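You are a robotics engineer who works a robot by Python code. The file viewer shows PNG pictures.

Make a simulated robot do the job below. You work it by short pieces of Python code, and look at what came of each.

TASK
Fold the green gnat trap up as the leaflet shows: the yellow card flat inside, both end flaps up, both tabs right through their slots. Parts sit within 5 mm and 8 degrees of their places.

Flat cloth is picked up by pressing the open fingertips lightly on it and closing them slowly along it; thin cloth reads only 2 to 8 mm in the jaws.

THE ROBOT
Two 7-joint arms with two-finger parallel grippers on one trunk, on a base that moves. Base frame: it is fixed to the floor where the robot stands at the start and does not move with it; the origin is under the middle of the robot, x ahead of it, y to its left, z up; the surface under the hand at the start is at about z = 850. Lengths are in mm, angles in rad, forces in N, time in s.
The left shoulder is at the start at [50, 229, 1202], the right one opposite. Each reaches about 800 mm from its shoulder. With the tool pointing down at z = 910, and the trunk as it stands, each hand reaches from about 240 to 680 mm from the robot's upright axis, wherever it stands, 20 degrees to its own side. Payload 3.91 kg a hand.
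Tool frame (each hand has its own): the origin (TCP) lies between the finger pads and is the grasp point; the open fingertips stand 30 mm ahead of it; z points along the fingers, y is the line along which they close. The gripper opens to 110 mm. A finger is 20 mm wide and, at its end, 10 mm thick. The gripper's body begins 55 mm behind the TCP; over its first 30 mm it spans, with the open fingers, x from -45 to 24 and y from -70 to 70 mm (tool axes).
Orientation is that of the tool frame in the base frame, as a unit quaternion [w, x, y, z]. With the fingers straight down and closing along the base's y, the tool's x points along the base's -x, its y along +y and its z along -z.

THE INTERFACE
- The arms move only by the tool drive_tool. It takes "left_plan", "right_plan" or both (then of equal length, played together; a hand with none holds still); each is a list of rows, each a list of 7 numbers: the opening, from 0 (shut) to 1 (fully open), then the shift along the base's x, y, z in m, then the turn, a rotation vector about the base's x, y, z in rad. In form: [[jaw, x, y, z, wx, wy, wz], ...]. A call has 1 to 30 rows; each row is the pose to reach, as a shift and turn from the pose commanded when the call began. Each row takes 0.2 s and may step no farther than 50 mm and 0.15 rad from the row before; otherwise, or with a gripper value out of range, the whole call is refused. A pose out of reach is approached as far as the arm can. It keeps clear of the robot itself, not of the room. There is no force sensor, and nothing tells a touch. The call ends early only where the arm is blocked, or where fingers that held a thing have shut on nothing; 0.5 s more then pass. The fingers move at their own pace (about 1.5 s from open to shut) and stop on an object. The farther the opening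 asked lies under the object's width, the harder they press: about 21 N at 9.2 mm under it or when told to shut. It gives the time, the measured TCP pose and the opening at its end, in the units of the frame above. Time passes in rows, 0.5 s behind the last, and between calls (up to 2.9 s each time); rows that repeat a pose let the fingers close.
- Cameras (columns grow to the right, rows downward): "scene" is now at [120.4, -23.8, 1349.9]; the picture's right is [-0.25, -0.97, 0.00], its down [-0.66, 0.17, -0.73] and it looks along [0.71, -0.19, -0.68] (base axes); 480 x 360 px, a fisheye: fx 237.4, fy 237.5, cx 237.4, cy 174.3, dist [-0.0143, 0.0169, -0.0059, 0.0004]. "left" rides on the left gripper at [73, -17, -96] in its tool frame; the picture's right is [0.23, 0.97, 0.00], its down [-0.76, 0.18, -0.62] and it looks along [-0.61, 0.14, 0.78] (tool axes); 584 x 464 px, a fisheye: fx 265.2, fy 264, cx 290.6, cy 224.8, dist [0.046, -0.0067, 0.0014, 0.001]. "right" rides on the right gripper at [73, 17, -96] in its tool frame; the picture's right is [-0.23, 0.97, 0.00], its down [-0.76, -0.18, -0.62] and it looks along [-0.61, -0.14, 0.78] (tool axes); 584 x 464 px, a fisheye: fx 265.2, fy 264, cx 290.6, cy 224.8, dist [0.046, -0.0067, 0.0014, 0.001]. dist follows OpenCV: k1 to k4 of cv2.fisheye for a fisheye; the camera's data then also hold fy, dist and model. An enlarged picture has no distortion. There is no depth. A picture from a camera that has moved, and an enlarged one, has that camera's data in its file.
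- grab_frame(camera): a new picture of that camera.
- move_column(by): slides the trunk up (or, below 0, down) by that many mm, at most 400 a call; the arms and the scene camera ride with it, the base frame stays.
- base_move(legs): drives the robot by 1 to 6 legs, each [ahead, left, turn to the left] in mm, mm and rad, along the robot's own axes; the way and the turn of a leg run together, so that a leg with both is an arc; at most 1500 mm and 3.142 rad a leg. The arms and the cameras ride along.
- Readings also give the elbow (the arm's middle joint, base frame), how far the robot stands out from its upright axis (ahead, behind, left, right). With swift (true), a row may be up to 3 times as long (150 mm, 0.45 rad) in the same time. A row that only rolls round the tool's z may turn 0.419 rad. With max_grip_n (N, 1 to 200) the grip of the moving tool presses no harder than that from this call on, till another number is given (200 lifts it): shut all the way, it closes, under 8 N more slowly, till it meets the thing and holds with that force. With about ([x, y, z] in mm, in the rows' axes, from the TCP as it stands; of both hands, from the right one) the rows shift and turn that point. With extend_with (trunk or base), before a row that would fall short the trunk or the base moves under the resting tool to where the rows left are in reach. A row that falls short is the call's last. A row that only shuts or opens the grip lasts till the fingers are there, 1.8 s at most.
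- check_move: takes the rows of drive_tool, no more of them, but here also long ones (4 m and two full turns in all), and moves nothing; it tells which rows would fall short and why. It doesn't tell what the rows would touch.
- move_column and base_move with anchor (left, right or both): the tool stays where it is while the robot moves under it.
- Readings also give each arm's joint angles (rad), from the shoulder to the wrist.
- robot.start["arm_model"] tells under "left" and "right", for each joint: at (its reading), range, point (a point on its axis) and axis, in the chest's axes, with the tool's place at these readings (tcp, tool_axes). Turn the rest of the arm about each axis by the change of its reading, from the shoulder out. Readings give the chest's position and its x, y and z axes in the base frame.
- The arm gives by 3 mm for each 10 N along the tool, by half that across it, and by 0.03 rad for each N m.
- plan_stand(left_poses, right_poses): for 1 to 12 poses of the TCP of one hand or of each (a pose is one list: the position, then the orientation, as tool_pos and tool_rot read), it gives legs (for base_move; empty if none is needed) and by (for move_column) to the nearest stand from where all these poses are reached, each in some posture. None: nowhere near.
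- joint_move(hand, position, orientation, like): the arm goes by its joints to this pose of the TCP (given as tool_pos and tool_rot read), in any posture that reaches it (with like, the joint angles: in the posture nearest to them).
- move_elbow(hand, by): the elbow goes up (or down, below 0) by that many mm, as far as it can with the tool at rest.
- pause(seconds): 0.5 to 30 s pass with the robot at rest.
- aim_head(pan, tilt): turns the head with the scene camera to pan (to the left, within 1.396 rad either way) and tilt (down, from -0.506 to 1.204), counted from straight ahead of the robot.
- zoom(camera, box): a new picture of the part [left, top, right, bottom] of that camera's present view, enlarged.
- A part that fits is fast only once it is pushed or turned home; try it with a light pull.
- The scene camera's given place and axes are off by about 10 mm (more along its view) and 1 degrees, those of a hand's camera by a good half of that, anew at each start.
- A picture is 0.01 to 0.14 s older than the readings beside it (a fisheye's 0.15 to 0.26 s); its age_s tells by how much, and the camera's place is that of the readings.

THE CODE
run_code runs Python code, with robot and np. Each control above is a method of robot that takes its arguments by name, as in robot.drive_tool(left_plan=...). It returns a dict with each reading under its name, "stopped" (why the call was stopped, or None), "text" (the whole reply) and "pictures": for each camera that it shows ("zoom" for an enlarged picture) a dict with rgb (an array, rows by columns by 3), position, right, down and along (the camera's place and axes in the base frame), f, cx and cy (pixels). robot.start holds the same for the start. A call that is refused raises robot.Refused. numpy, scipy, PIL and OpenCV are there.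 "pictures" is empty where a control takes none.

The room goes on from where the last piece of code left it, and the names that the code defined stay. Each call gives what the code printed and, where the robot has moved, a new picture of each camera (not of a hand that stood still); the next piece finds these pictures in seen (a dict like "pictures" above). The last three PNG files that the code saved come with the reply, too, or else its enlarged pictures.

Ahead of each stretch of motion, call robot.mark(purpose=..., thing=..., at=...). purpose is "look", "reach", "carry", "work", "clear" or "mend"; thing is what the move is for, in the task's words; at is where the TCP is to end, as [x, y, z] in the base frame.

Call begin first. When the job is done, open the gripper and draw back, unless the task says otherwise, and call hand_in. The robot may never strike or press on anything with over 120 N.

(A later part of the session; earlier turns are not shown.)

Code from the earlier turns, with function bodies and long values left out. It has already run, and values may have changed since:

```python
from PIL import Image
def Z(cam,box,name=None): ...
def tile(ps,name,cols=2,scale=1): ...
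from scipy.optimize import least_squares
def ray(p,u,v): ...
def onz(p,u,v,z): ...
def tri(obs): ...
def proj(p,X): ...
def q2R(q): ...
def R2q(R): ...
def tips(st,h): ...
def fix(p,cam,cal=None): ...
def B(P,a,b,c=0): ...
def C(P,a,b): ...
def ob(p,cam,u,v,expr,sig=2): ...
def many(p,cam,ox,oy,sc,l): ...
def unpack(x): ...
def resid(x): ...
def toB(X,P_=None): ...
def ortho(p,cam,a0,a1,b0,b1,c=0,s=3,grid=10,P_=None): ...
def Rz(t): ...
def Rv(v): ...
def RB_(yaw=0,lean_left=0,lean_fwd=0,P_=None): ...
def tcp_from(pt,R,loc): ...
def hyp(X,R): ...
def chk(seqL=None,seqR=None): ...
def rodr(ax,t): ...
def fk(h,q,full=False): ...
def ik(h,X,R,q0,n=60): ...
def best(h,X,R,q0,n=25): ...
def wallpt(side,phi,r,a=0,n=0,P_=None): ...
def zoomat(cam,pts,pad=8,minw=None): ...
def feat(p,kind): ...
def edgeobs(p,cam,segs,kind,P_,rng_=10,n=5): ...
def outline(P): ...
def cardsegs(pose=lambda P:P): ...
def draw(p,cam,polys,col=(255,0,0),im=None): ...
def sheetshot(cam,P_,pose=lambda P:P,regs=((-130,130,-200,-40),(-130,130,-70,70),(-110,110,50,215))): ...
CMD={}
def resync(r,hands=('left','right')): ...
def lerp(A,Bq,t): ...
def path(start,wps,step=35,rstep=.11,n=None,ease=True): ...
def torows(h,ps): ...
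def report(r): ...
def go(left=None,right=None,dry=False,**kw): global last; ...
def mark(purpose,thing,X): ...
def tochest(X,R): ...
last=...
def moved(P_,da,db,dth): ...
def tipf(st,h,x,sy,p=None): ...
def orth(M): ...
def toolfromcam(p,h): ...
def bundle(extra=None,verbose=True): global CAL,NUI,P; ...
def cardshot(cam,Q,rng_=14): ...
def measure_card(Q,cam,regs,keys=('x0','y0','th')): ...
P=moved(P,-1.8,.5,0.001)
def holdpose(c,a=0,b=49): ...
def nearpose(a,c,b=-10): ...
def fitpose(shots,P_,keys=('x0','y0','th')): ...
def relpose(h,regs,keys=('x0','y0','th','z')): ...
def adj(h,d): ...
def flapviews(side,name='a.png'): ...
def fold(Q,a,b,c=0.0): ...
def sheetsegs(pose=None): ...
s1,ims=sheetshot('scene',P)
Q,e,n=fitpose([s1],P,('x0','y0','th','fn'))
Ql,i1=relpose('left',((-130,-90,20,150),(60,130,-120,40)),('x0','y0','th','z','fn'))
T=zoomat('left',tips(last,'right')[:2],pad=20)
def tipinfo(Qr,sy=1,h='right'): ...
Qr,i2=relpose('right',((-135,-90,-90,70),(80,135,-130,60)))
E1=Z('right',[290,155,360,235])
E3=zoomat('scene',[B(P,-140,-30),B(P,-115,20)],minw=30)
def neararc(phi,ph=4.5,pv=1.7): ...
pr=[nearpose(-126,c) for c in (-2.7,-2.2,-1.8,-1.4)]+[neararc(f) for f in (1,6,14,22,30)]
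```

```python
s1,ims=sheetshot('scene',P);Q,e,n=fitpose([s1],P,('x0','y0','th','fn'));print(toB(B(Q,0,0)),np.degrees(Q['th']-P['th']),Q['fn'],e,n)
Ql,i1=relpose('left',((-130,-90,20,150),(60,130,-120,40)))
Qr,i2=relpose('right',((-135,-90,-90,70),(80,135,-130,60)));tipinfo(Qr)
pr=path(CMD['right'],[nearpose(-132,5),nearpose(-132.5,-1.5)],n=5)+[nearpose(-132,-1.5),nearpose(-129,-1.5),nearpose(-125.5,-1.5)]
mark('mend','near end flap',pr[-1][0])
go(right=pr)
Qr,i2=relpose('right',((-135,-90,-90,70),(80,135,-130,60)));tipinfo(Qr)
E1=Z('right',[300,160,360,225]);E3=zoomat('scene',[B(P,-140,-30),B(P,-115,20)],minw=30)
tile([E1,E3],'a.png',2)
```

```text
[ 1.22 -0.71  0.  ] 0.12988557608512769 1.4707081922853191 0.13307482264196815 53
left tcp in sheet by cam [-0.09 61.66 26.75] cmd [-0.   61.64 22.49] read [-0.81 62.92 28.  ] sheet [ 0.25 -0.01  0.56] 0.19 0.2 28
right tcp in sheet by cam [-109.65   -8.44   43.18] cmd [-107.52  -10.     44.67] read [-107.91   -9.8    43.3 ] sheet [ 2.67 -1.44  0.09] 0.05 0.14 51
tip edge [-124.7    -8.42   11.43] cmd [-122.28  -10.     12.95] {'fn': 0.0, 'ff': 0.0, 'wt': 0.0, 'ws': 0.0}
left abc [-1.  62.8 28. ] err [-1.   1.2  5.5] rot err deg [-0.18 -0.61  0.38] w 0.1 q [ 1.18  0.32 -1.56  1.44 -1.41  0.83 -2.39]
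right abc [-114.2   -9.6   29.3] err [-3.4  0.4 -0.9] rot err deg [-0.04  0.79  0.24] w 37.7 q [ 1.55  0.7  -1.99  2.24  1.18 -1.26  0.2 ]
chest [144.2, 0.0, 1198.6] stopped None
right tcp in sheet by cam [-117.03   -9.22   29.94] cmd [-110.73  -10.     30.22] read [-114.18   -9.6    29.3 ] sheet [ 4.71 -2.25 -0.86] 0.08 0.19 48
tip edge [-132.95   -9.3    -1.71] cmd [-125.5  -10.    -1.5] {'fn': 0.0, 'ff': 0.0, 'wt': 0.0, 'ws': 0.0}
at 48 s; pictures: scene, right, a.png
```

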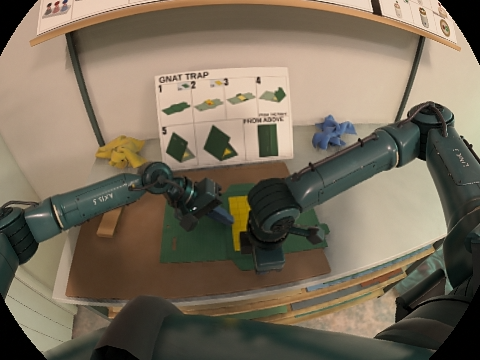

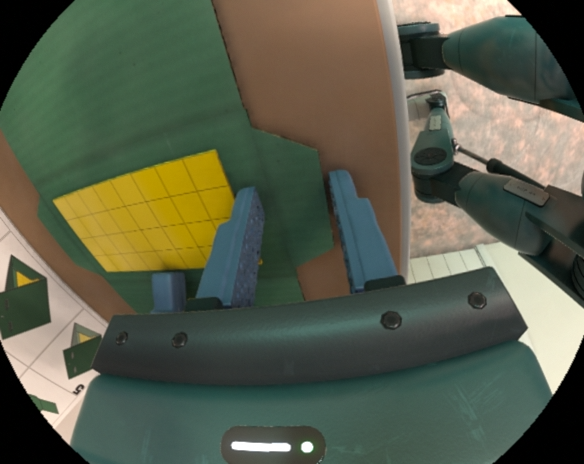

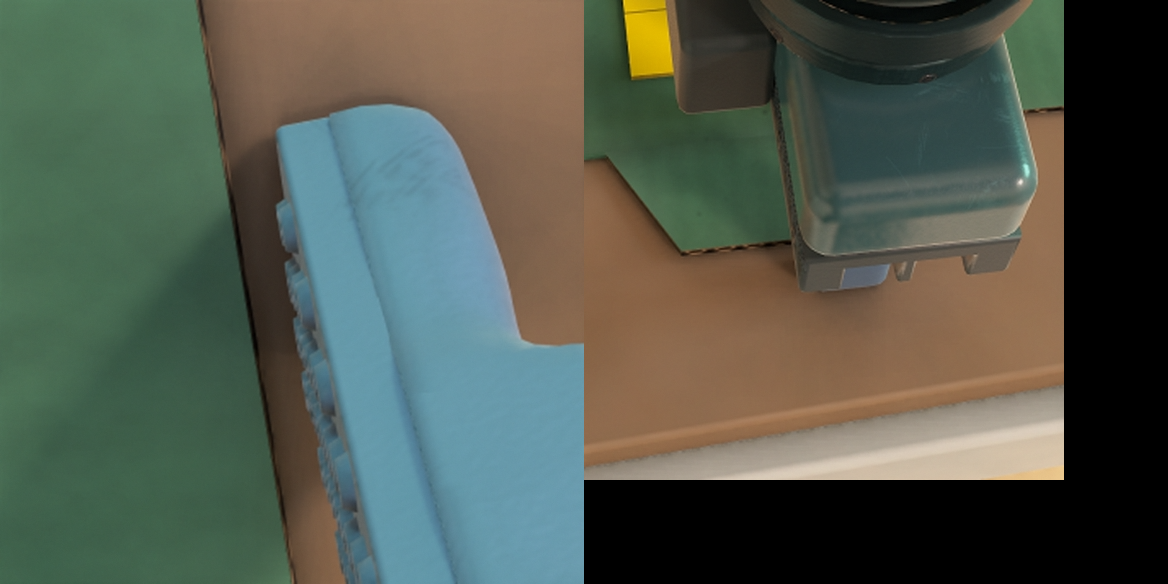

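```python
pr=[nearpose(-125.5,-1.0),nearpose(-124,-.6),nearpose(-122,-.4),nearpose(-120.5,-.4)]
go(right=pr)
Qr,i2=relpose('right',((-135,-90,-90,70),(80,135,-130,60)));tipinfo(Qr)
s1,ims=sheetshot('scene',P);Q,e,n=fitpose([s1],P,('x0','y0','th','fn'));print(toB(B(Q,0,0)),np.degrees(Q['th']-P['th']),Q['fn'],e,n)
E1=Z('right',[300,160,360,225]);E3=zoomat('scene',[B(P,-140,-30),B(P,-115,20)],minw=30)
tile([E1,E3],'a.png',2)
```

```text
left abc [-0.5 62.9 28.1] err [-0.5  1.3  5.6] rot err deg [-0.16 -0.71  0.42] w 0.1 q [ 1.18  0.32 -1.56  1.44 -1.41  0.83 -2.38]
right abc [-111.4  -10.1   30.5] err [-5.6 -0.1 -0.8] rot err deg [-0.17  1.01  0.39] w 39.3 q [ 1.55  0.7  -1.99  2.23  1.19 -1.26  0.18]
chest [144.0, -0.1, 1198.6] stopped None
right tcp in sheet by cam [-113.55   -9.56   30.38] cmd [-105.73  -10.     31.32] read [-111.38  -10.06   30.5 ] sheet [ 3.08 -1.   -0.62] 0.25 0.39 48
tip edge [-130.51   -9.65   -1.21] cmd [-120.5  -10.    -0.4] {'fn': 0.0, 'ff': 0.0, 'wt': 0.0, 'ws': 0.0}
[ 1.55 -0.85  0.  ] 0.2709698535575128 1.7047662386168416 0.19748173312614295 55
at 49 s; pictures: scene, a.png
```

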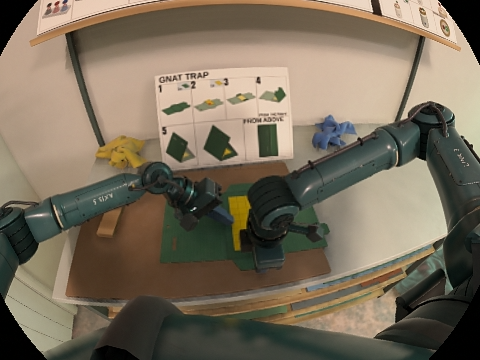

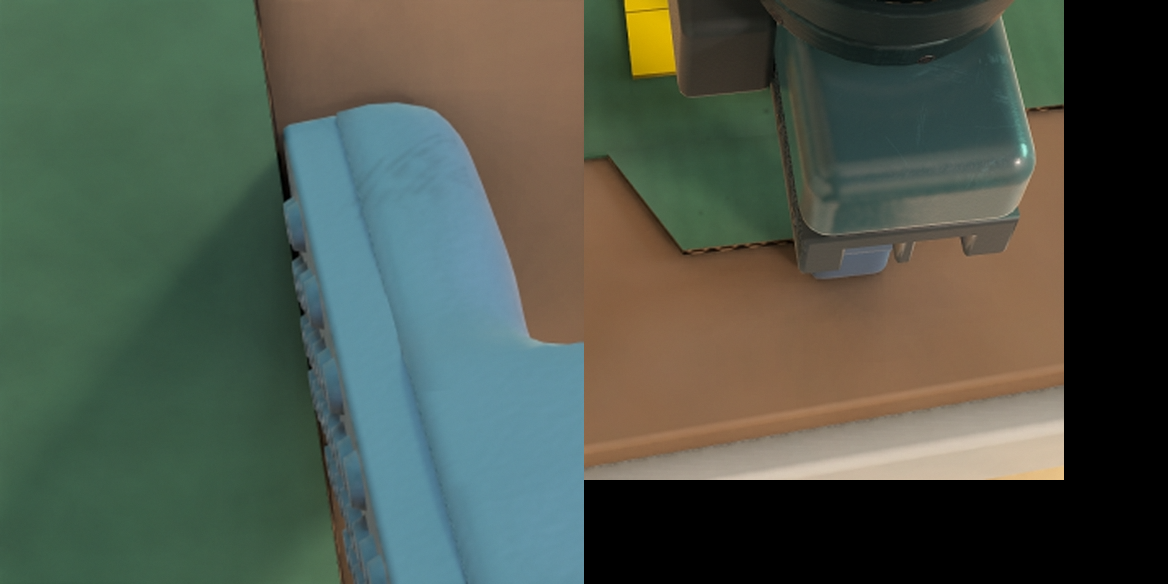

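```python
def neararc(phi,oh,ov=1.0):
    f=np.radians(phi);return nearpose(-100.2-30*np.cos(f)+oh,-1.4+30*np.sin(f)+ov)
pr=[neararc(3,9.7),neararc(8,9.7,.7),neararc(14,9.5,.3),neararc(20,9.2,0)]
mark('work','near end flap',pr[-1][0])
go(right=pr)
V=flapviews(-1)
```

```text
left abc [ 1.5 62.7 28.6] err [1.5 1.  6.1] rot err deg [-0.17 -0.63  0.63] w 0.1 q [ 1.18  0.32 -1.56  1.44 -1.42  0.83 -2.38]
right abc [-103.1   -9.2   38.2] err [ 1.3  0.8 -2.4] rot err deg [-0.22  0.09  0.14] w 36.8 q [ 1.57  0.7  -1.97  2.23  1.21 -1.27  0.18]
chest [145.1, -1.1, 1199.1] stopped None
at 50 s; pictures: scene, right, a.png
```

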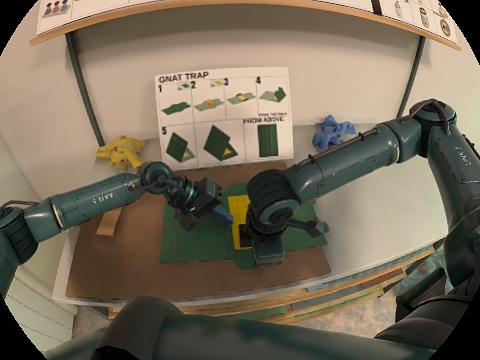

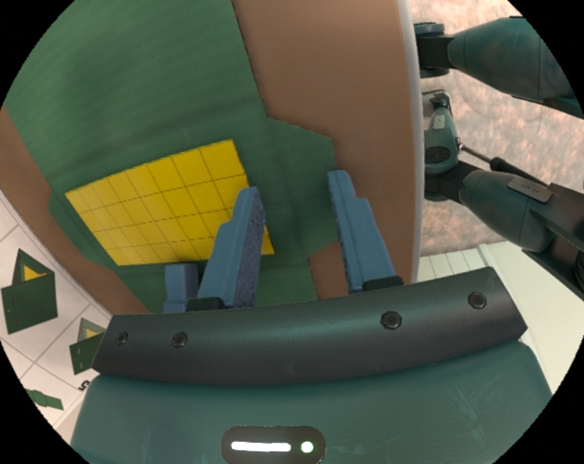

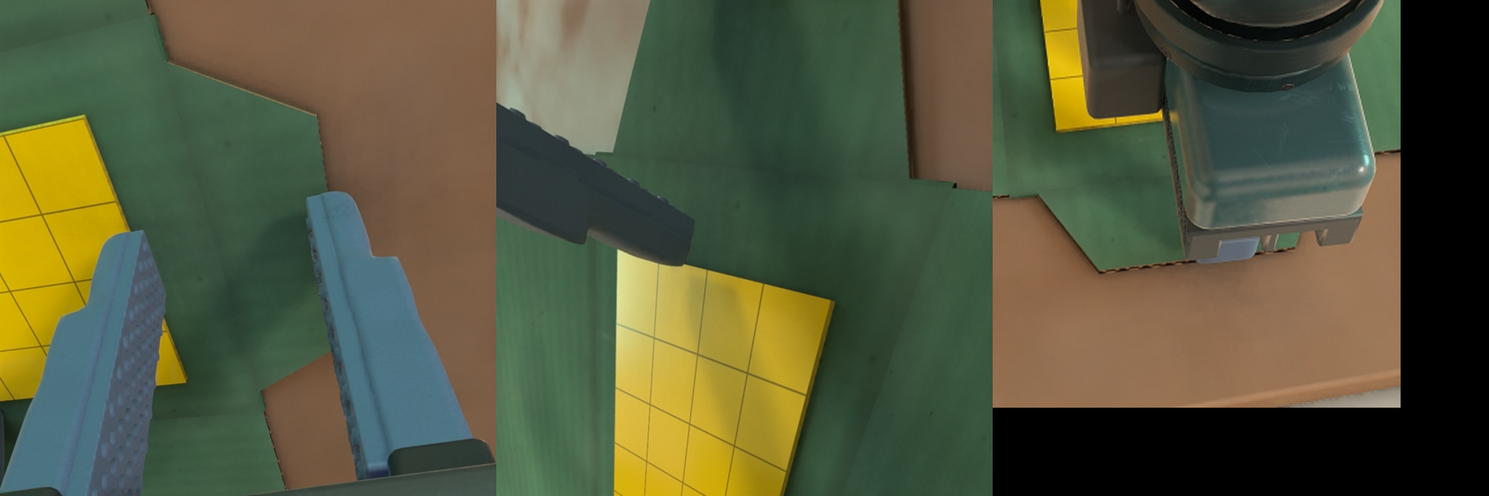

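```python
Q=moved(P,4,-1,0.008)
for it in range(2):
    s1,ims=sheetshot('scene',Q);Q,e,n=fitpose([s1],Q,('x0','y0','th','fn'))
print(toB(B(Q,0,0)),np.degrees(Q['th']-P['th']),Q['fn'],e,n)
P=dict(Q);P['fn']=0.
Ql,i1=relpose('left',((-130,-90,20,150),(60,130,-120,40)),('x0','y0','th','z','fn'));print(Ql['fn'])
Qr,i2=relpose('right',((-135,-90,-90,70),(80,135,-130,60)),('x0','y0','th','z','fn'));tipinfo(Qr)
def cardrel(cam,Q):
    Q=dict(Q);Q['cx'],Q['cy']=B(Q,-1,0)[:2];Q['cth']=Q['th'];Q['cz']=Q['z']+2
    for rg_ in (25,12):
        s2,im2=cardshot(cam,Q,rg_);Q,e2,n2=fitpose([s2],Q,('cx','cy','cth'))
    print(cam,'card in sheet',toB(C(Q,0,0),Q),round(np.degrees(Q['cth']-Q['th']),2),round(e2,2),n2);return im2
cardrel('right',Qr);cardrel('left',Ql)
SW=Z('scene',[140,140,350,320])
im=ortho(SW,'scene',-220,260,-260,420,c=-2.6,s=1.8,grid=20);Image.fromarray(im).save('a.png')
pr_=robot.grab_frame(camera='right')['pictures']['right']
im=ortho(pr_,'right',-200,-80,-200,120,c=-3,s=3.5,grid=10,P_=Qr);Image.fromarray(im).save('b.png')
```

```text
[4.46 0.08 0.  ] 1.0058333440520306 0.29200873395979915 0.25911561854712495 55
left tcp in sheet by cam [-0.39 61.53 26.88] cmd [-3.38 61.64 22.49] read [-1.9  62.65 28.6 ] sheet [0.27 0.91 0.47] 0.25 0.28 28
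-0.748421145841042
right tcp in sheet by cam [-109.7    -7.84   38.28] cmd [-109.04   -8.16   40.58] read [-107.68   -7.36   38.2 ] sheet [ 1.94 -0.24  1.34] -0.08 0.31 51
tip edge [-124.92   -7.71    6.55] cmd [-123.81   -7.9     8.86] {'fn': -1.3, 'ff': 0.0, 'wt': 0.0, 'ws': 0.0}
right card in sheet [ 1.81 -1.64  2.  ] -0.13 0.53 16
left card in sheet [-0.27 -0.25  2.  ] -1.34 1.19 14
at 50 s; pictures: a.png, b.png
```

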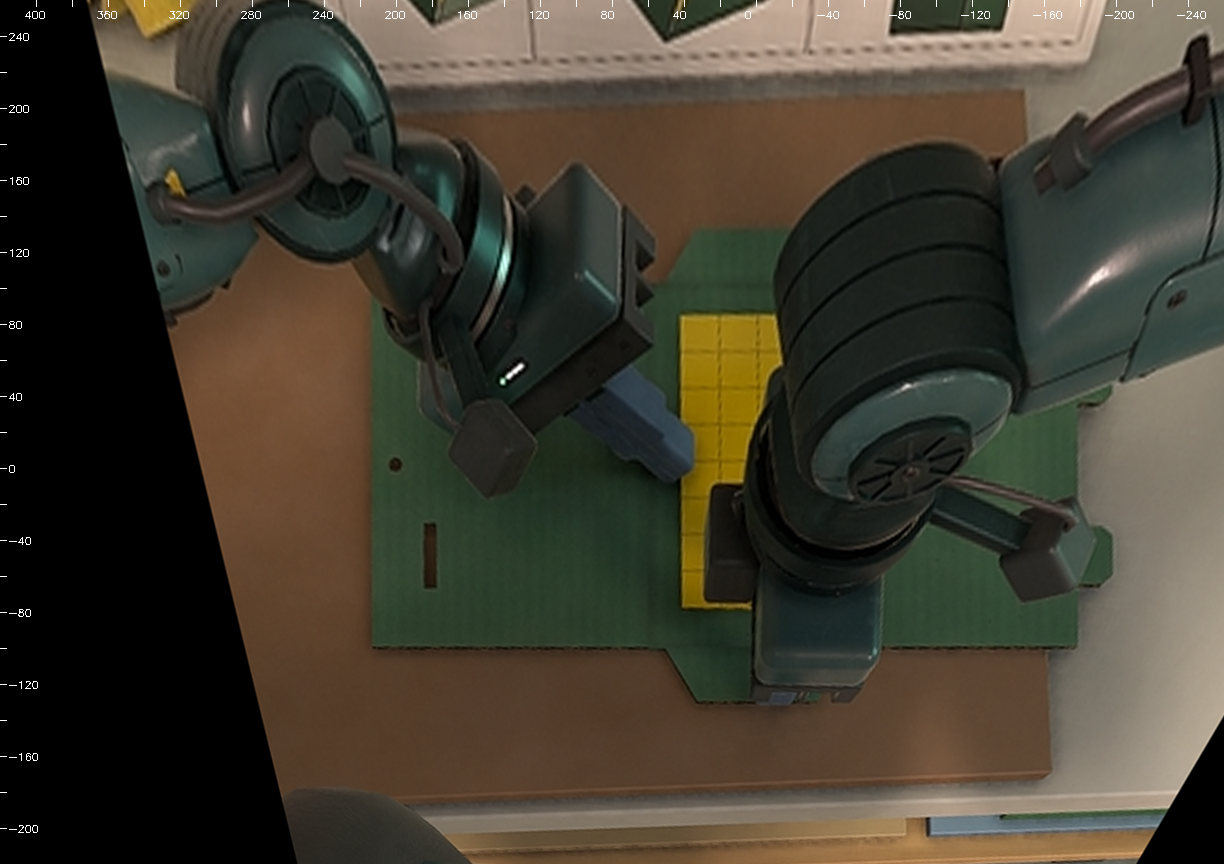

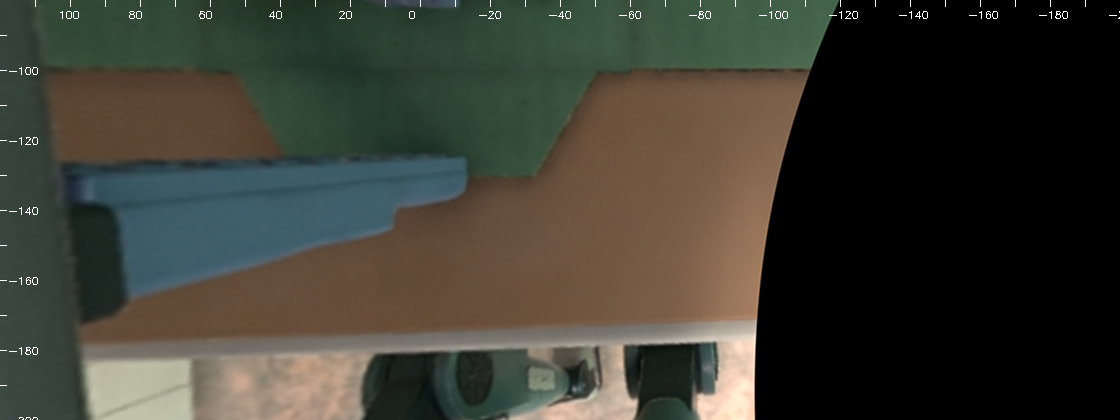

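```python
adj('right',[.2,-.3,-1.6])
Rh=RB_(0,42)
Rf=RB_(90,0,8)
def farpose(a,c,b=10,w=36,R=None):
    R=Rf if R is None else R
    return (tcp_from(B(P,a,b,c),R,[0,-w/2,30]),R,w/110)
A=CMD['right']
pr=path(A,[(B(P,-95,-15,50),A[1],A[2]),(B(P,20,-25,58),RB_(90),A[2]),farpose(133,14,5),farpose(136,3)],step=28)+[farpose(136,1),farpose(136,-.6),farpose(136,-.8)]
L=CMD['left']
mark('mend','green gnat trap',pr[-1][0])
go(right=pr,left=path(L,[(L[0]+[0,0,11],L[1],0)],n=5))
Qr,i2=relpose('right',((90,135,-90,70),(-105,-90,-150,60)));tipinfo(Qr,-1)
tile(i2,'a.png',2)
```

```text
left abc [-5.2 60.6 34.8] err [-1.8 -1.   1.3] rot err deg [-0.07 -0.08  0.06] w 0.1 q [ 1.19  0.32 -1.55  1.44 -1.4   0.84 -2.38]
right abc [122.3   9.2  30.8] err [-0.1 -0.8 -0.6] rot err deg [ 0.14 -0.05  0.18] w 36.8 q [ 1.46  0.31 -1.8   0.94  1.74 -1.4  -0.83]
chest [144.2, -0.6, 1200.4] stopped None
right tcp in sheet by cam [125.14   9.75  32.29] cmd [122.35  10.    31.41] read [122.28   9.17  30.8 ] sheet [-2.02 -0.28 -0.15] -0.03 0.17 30
tip edge [139.28   9.8    0.06] cmd [136.   10.   -0.8] {'fn': 0.0, 'ff': 0.0, 'wt': 0.0, 'ws': 0.0}
at 53 s; pictures: scene, right, left, a.png
```

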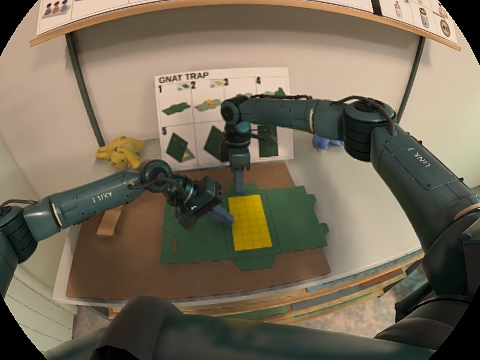

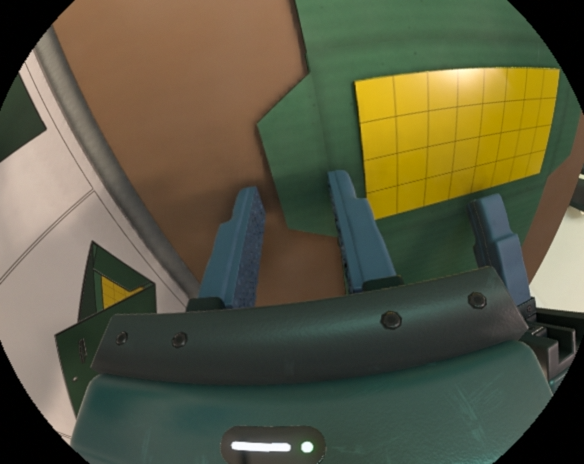

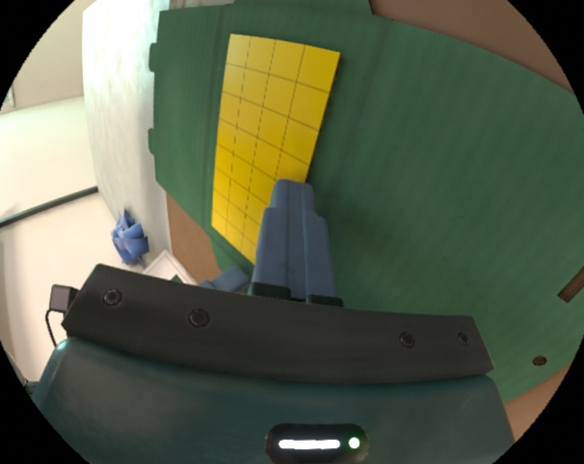

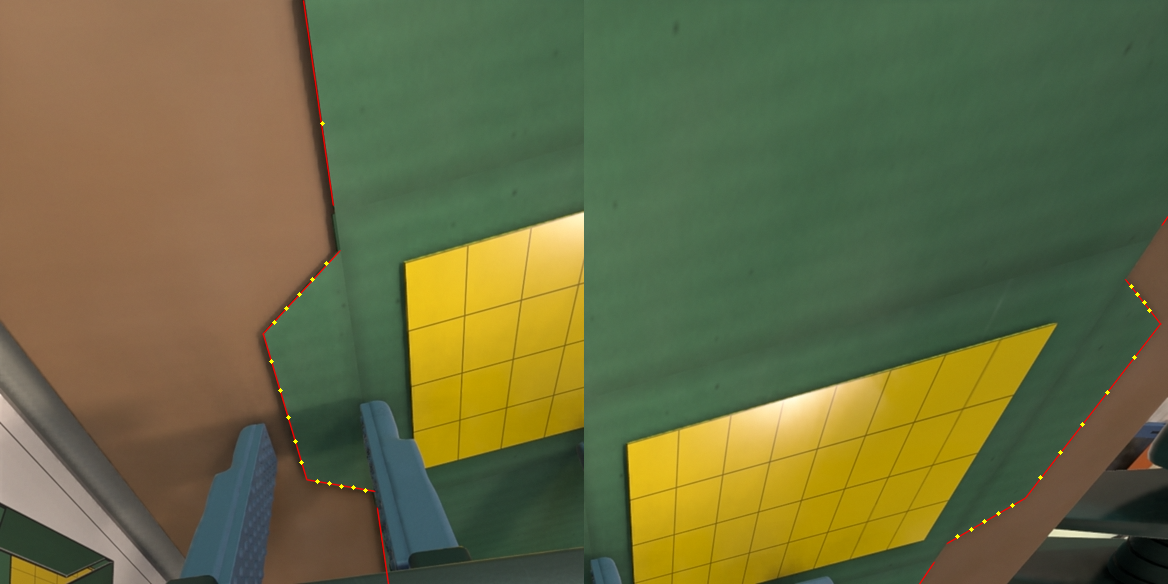

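```python
pr=[farpose(135,-1.7)]+path(farpose(135,-1.7),[farpose(69.5,-1.7)],n=10)
L=CMD['left']
mark('carry','green gnat trap',pr[-1][0])
go(right=pr,left=path(L,[holdpose(3,-39)],n=11))
Q=moved(P,-59,0,0)
for it in range(3):
    s1,ims=sheetshot('scene',Q);Q,e,n=fitpose([s1],Q)
print(toB(B(Q,0,0)),np.degrees(Q['th']-P['th']),e,n)
tile(ims,'a.png',3,.8)
```

```text
left abc [-39.3  60.9  31.9] err [-0.3 -0.8 -0.1] rot err deg [-0.08 -0.14  0.21] w 0.1 q [ 1.19  0.38 -1.6   1.61 -1.51  0.78 -2.22]
right abc [57.   9.7 30.4] err [ 1.2 -0.3 -0.1] rot err deg [ 0.06 -0.56  0.12] w 37.6 q [ 1.52  0.47 -1.87  1.36  1.71 -1.31 -0.58]
chest [145.7, 0.1, 1199.4] stopped None
[-57.84   0.28   0.  ] 0.11421273857345038 0.6118380742464711 106
at 56 s; pictures: scene, right, left, a.png
```

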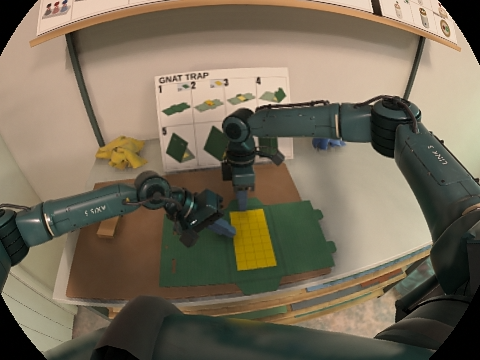

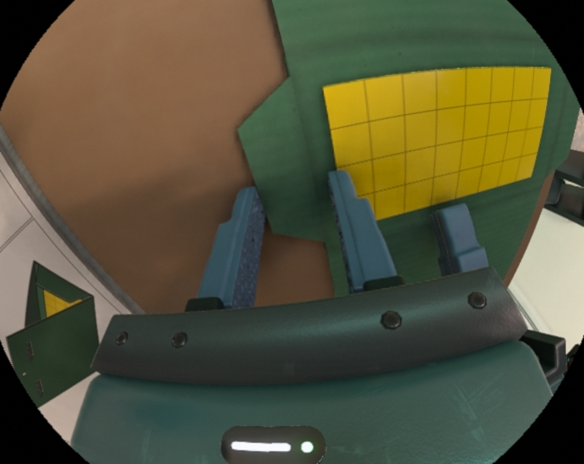

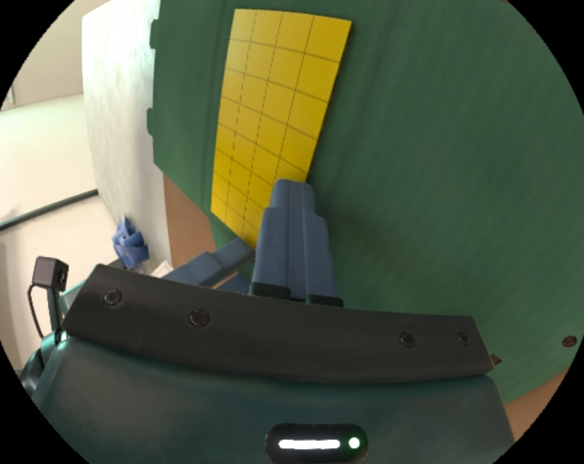

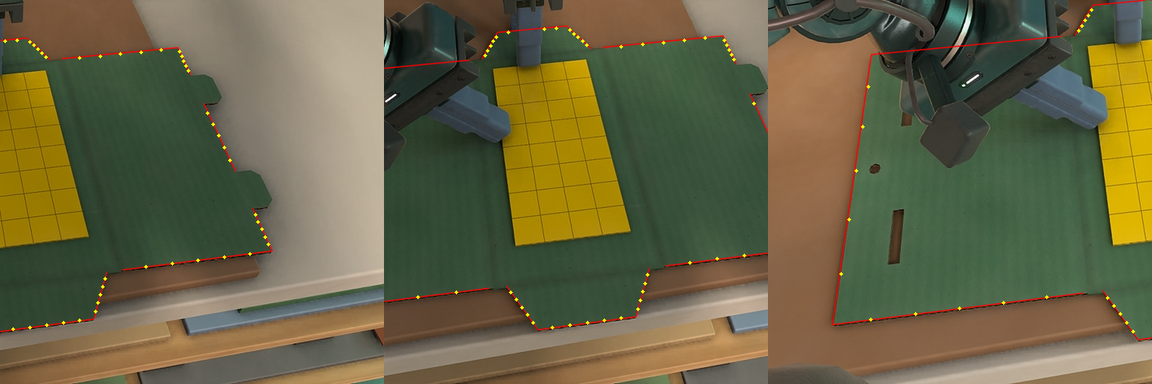

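```python
P=dict(Q);Rh=RB_(0,42);Rn=RB_(90,0,-20)
A=CMD['right']
pr=[(A[0]+Rz(P['th'])@[4,0,3],A[1],A[2])]
pr+=path(pr[0],[(B(P,110,0,50),A[1],A[2]),(B(P,20,-22,58),RB_(90,0,-3),A[2]),nearpose(-124,18,-5),nearpose(-135,8,0),nearpose(-133,-8,0)],step=24)
mark('reach','near end flap',pr[-1][0])
go(right=pr,left=[CMD['left']]+path(CMD['left'],[holdpose(-8,19,48.5)],n=7))
Qr,i2=relpose('right',((-135,-90,-90,70),(80,135,-130,60)));tipinfo(Qr)
V=flapviews(-1)
```

```text
15 rows: right hand would fall short: row 13 (row 13: joint 4 at its end (1 is at the shoulder); short by 9.0 mm and 0.017 rad; another posture of the arm reaches the last pose; with extend_with the robot looks for a place from which the rows are in reach)
right tcp in sheet by cam [115.22  10.26  31.01] cmd [113.71   9.49  30.51] read [114.89   9.21  30.4 ] sheet [ 1.44 -0.75  0.71] 0.05 0.14 24
tip edge [92.71 10.32  3.68] cmd [91.71  9.53  3.31] {'fn': 0.0, 'ff': 0.0, 'wt': 0.0, 'ws': 0.0}
at 56 s; pictures: scene, a.png
```

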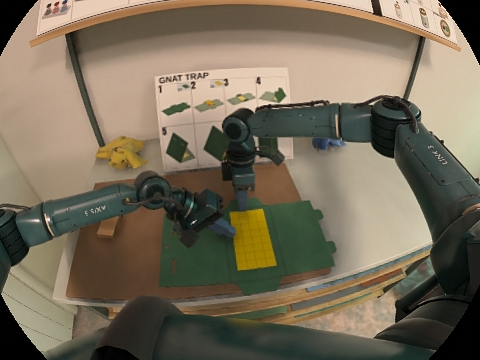

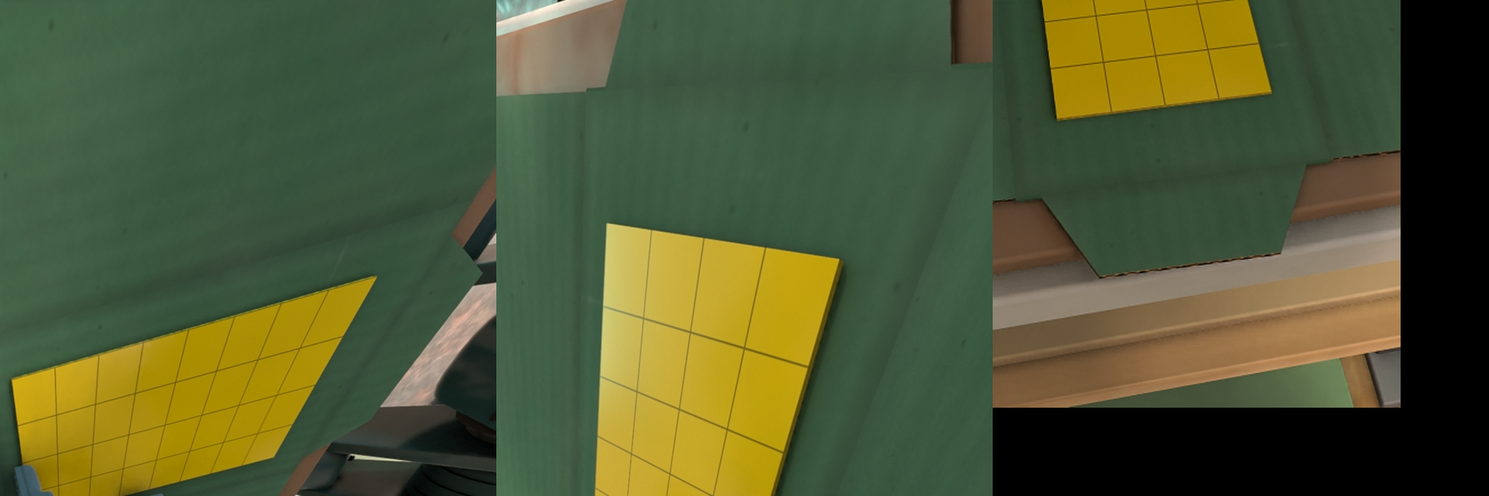

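```python
WN=80.;TH=17.;Rn=RB_(90,0,-TH)
def nearfold(phi,pre=5,d=6,b=8):
    f=np.radians(phi);t=np.radians(TH)
    if phi<=90-TH:
        K=np.array([-100.2-30*np.cos(f)-1.5*np.sin(f),-1.3+30*np.sin(f)-1.5*np.cos(f)]);E=K-d*np.array([-np.sin(t),np.cos(t)])
    else: E=np.array([-100.2-(30-d)*np.cos(f)-1.5*np.sin(f),-1.3+(30-d)*np.sin(f)-1.5*np.cos(f)])
    return nearpose(E[0]+pre,E[1],b)
A=CMD['right']
pr=[(A[0]+Rz(P['th'])@[4,0,3],A[1],A[2])]
pr+=path(pr[0],[(B(P,110,0,50),A[1],A[2]),(B(P,20,-22,58),RB_(90,0,-3),.6),nearpose(-124,16,0),nearpose(-134.5,6,8),nearpose(-133,-8,8)],step=22)
go(right=pr+[nearfold(f) for f in (0,15,30,45,60,90,110)],left=[CMD['left']]+path(CMD['left'],[holdpose(-8,19,48.5)],n=7),dry=True)
mark('reach','near end flap',pr[-1][0])
if go(right=pr,left=[CMD['left']]+path(CMD['left'],[holdpose(-8,19,48.5)],n=7)):
    Qr,i2=relpose('right',((-135,-90,-90,70),(80,135,-130,60)));tipinfo(Qr)
    V=flapviews(-1)
```

```text
22 rows: every row is in reach
left abc [17.7 60.2 27.4] err [-1.3 -1.   6.4] rot err deg [-0.38 -0.17 -0.18] w 0.1 q [ 1.18  0.38 -1.6   1.6  -1.51  0.77 -2.24]
right abc [-103.4    7.2   32.2] err [ 0.1 -0.8 -0.2] rot err deg [0.14 0.06 0.24] w 80.0 q [ 1.5   0.55 -2.06  2.42  0.86 -1.43  0.56]
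chest [145.6, -0.4, 1201.4] stopped None
right tcp in sheet by cam [-103.66    8.59   32.26] cmd [-103.52    8.     32.38] read [-103.39    7.25   32.2 ] sheet [-0.05 -0.26  0.36] -0.03 0.23 41
tip edge [-133.11    8.59   -8.15] cmd [-133.    8.   -8.] {'fn': 0.0, 'ff': 0.0, 'wt': 0.0, 'ws': 0.0}
at 59 s; pictures: scene, right, left, a.png
```

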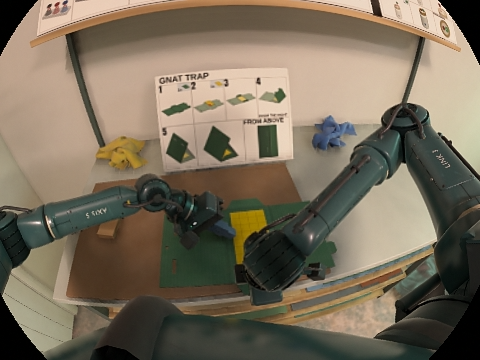

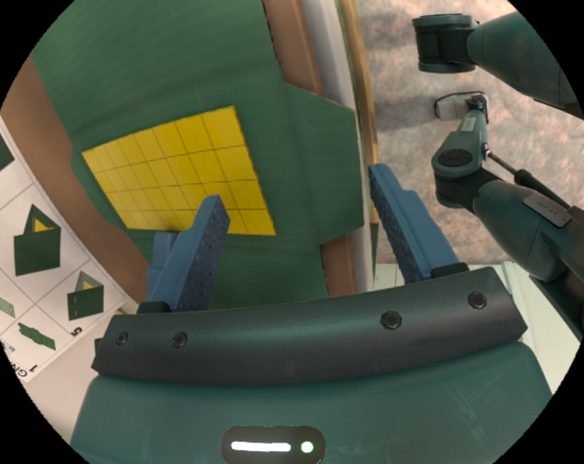

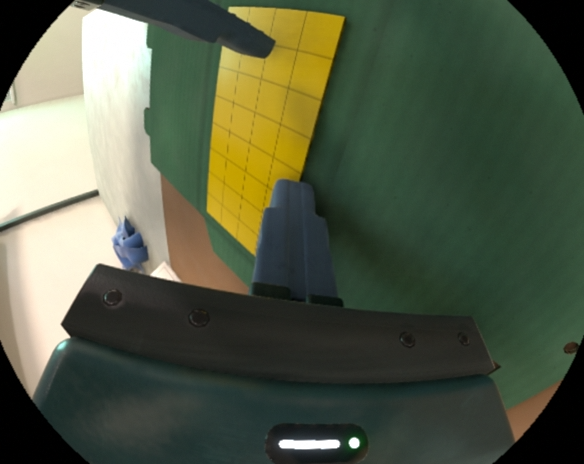

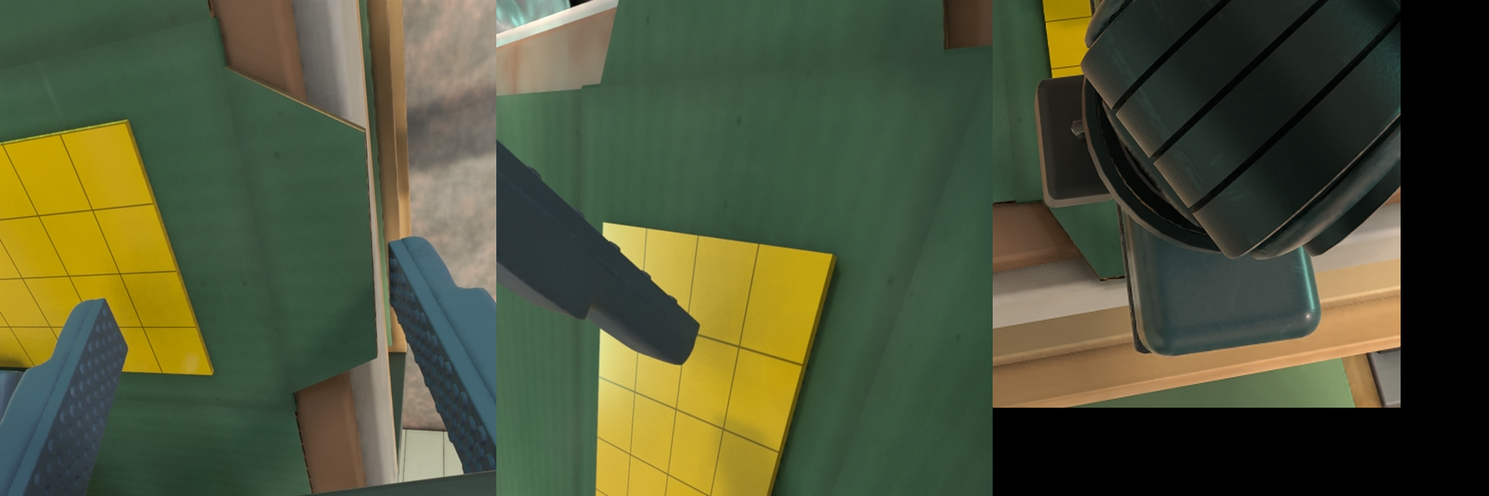

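```python
pr=[nearfold(0,0,7.5),nearfold(0,4,7.5),nearfold(4,6.5,7.5)]+[nearfold(f,6.5,7.5) for f in (11,19,27,35,42)]
mark('work','near end flap',pr[-1][0])
go(right=pr)
V=flapviews(-1)
```

```text
left abc [22.1 60.7 28.8] err [ 3.1 -0.4  7.8] rot err deg [-0.6  -0.72  0.15] w 0.1 q [ 1.18  0.38 -1.6   1.59 -1.51  0.76 -2.24]
right abc [-88.2   7.9  50.5] err [-2.8 -0.1 -0.4] rot err deg [-0.16  0.51  0.55] w 81.6 q [ 1.55  0.58 -2.02  2.41  0.95 -1.42  0.49]
chest [145.5, -0.8, 1201.4] stopped None
at 61 s; pictures: scene, right, a.png
```

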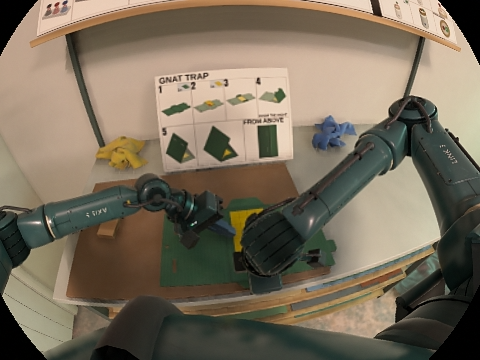

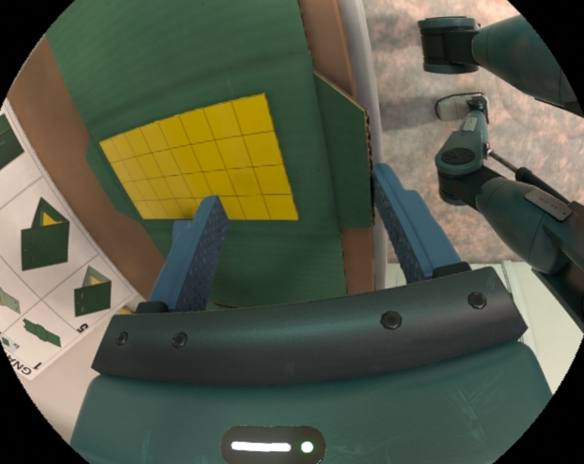

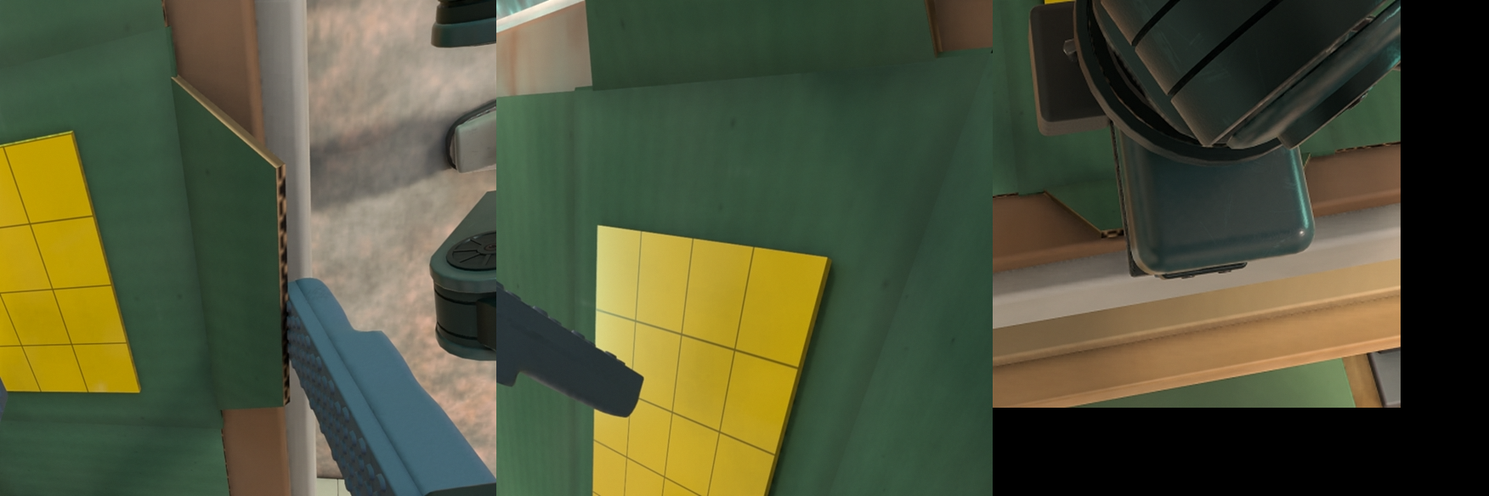

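```python
def RS(Q): return Rz(Q['th'])@Rv([np.radians(Q.get('rx',0)),np.radians(Q.get('ry',0)),0])
def B(Q,a,b,c=0):
    v=np.array(np.broadcast_arrays(a,b,c),float);o=np.array([Q['x0'],Q['y0'],Q['z']])
    return RS(Q)@v+(o if v.ndim==1 else o[:,None])
def toB(X,P_=None):
    Q=P_ or P;return RS(Q).T@(np.array(X)-[Q['x0'],Q['y0'],Q['z']])
P['rx']=P['ry']=0.
def model(Q,c=0):
    o=outline(P);L=P['Lh'];pl=[]
    pl.append([fold(Q,a,b,c) for a,b in [(-L,-60),(-L,60),(L,60),(L,-60),(-L,-60)]])
    tc,tw,yt,ys=P['tc'],16,P['yt'],P['ys']
    t=[(-L,-60.01),(-L,yt)]
    for m in (-tc,tc): t+=[(m-tw,yt),(m-tw,yt-13),(m-tw+5,yt-19.5),(m+tw-5,yt-19.5),(m+tw,yt-13),(m+tw,yt)]
    pl.append([fold(Q,a,b,c) for a,b in t+[(L,yt),(L,-60.01)]])
    pl.append([fold(Q,a,b,c) for a,b in [(-L,60.01),(-L,ys),(L,ys),(L,60.01)]])
    for m in (-tc,tc): pl.append([fold(Q,m+a*P['sl'],P[b],c) for a,b in [(-1,'s0'),(-1,'s1'),(1,'s1'),(1,'s0'),(-1,'s0')]])
    for s in (-1,1): pl.append([fold(Q,s*a,b,c) for a,b in [(101.01,-50.2),(130.3,-33.1),(130.3,33.1),(101.01,50.2)]])
    return pl
def fitall(shots,pts,Q0,keys,prior={}):
    def res(x):
        Q=dict(Q0);Q.update(zip(keys,x));o=[]
        for cam,ps in shots:
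            for p,e in ps:
                q=fix(p,cam);M=np.stack([q['right'],q['down'],q['along']])
                for f0,f1,u in e:
                    l=M@np.cross(f0(Q)-q['position'],f1(Q)-q['position']);o.append(l@[u[0]-p['cx'],u[1]-p['cy'],p['f']]/np.hypot(l[0],l[1]))
        for p,cam,u,v,abc in pts: o+=list(proj(fix(p,cam),fold(Q,*abc))[0]-[u,v])
        o+=[(Q[k]-Q0[k])/s for k,s in prior.items()]
        return np.array(o)
    s=least_squares(res,[Q0[k] for k in keys],x_scale='jac',loss='soft_l1')
    if shots: s=least_squares(res,s.x,x_scale='jac',loss='cauchy',f_scale=1.5)
    Q=dict(Q0);Q.update(zip(keys,map(float,s.x)))
    print('fit: origin',toB(B(Q,0,0)).round(1),'yaw',round(np.degrees(Q['th']-P['th']),2),{k:round(Q[k],1) for k in ('rx','ry','fn','ff','wt','ws')},'res',round(float(np.median(np.abs(s.fun))),2),round(float(np.abs(s.fun).max()),1),len(s.fun))
    return Q
Q=moved(P,4,0,0);Q['fn']=42
for it in range(2):
    s1,ims=sheetshot('scene',Q);s2,i2=sheetshot('right',Q,regs=((-135,-90,-90,70),(80,135,-130,60)));s3,i3=sheetshot('left',Q,regs=((-130,-90,20,150),(60,130,-120,40)))
    Q=fitall([s1,s2,s3],[(V[0],'right',277/.85,168/.85,(-130.3,-33.1)),(V[0],'right',282/.85,407/.85,(-130.3,33.1))],Q,('x0','y0','z','th','rx','ry','fn','wt','ws'))
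tipinfo(Q)
tile(ims[1:]+i2+i3,'a.png',3,.8)
```

```text
fit: origin [ 2.4 -0.5  0.5] yaw -0.16 {'rx': -1.8, 'ry': 0.1, 'fn': 43.7, 'ff': 0.0, 'wt': -1.2, 'ws': 0.9} res 0.8 16.6 121
fit: origin [ 2.3 -0.7  0.3] yaw -0.23 {'rx': -1.7, 'ry': 0.0, 'fn': 44.0, 'ff': 0.0, 'wt': -0.8, 'ws': 0.8} res 0.85 11.3 124
tip edge [-119.68    7.68   10.56] cmd [-114.81    8.     10.49] {'fn': 44.0, 'ff': 0.0, 'wt': -0.8, 'ws': 0.8}
at 61 s; pictures: a.png
```

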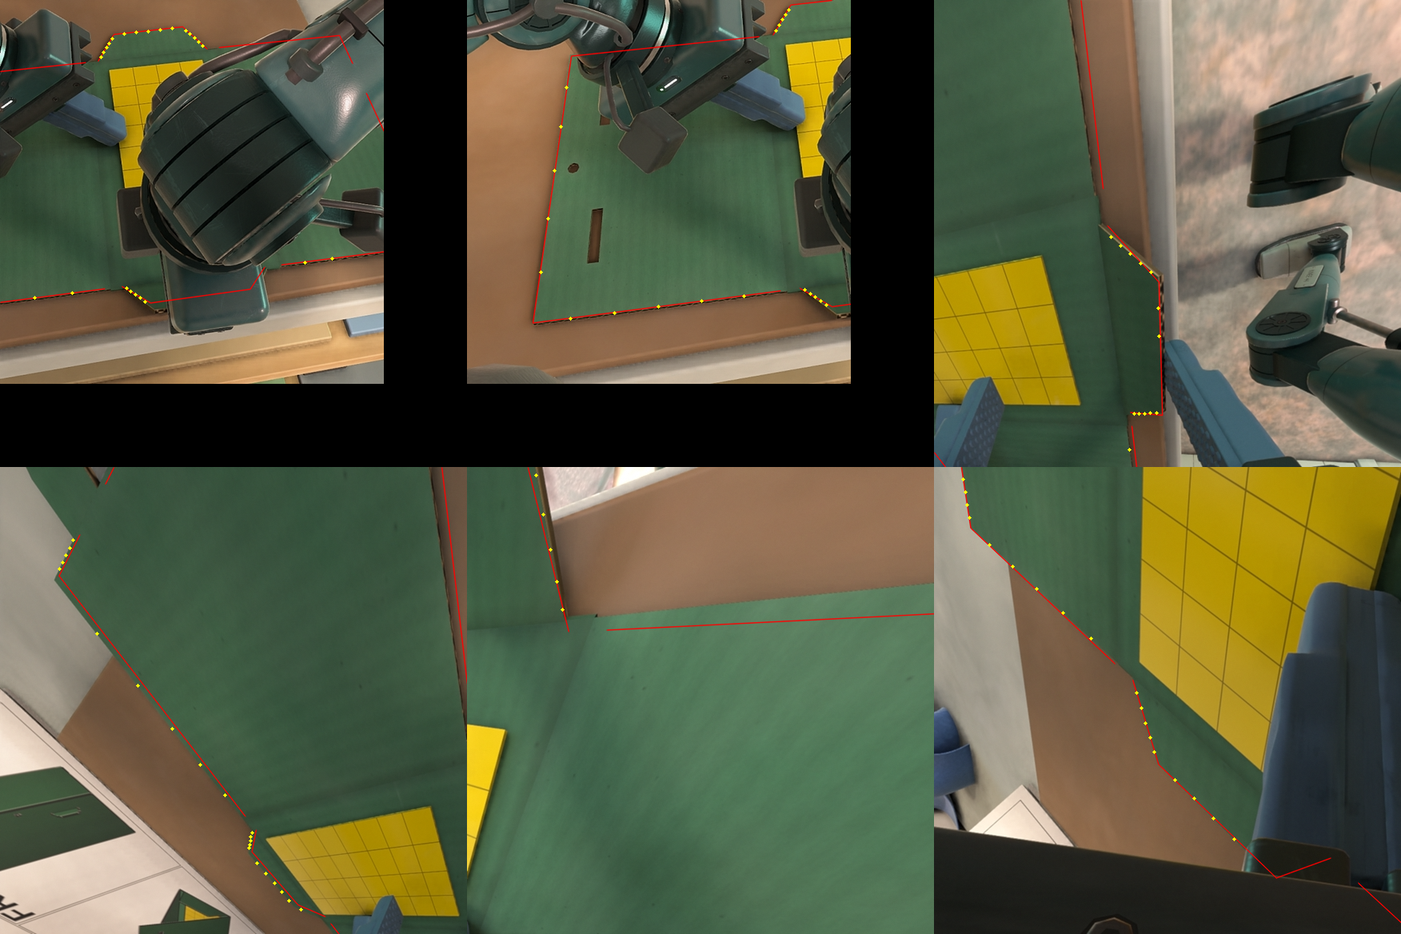

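```python
pr=[nearfold(f,7,7.5) for f in (48,56,65,74,83,92,100,106)]
mark('work','near end flap',pr[-1][0])
go(right=pr)
V=flapviews(-1)
```

```text
left abc [22.2 60.5 28.7] err [ 3.2 -0.6  7.7] rot err deg [-0.74 -0.75  0.14] w 0.1 q [ 1.18  0.38 -1.6   1.6  -1.51  0.76 -2.24]
right abc [-61.5   8.4  60.9] err [-2.6  0.4 -0.2] rot err deg [-0.11  0.35  0.46] w 81.3 q [ 1.61  0.62 -2.    2.35  1.02 -1.37  0.4 ]
chest [145.8, 0.1, 1201.2] stopped None
at 63 s; pictures: scene, right, a.png
```

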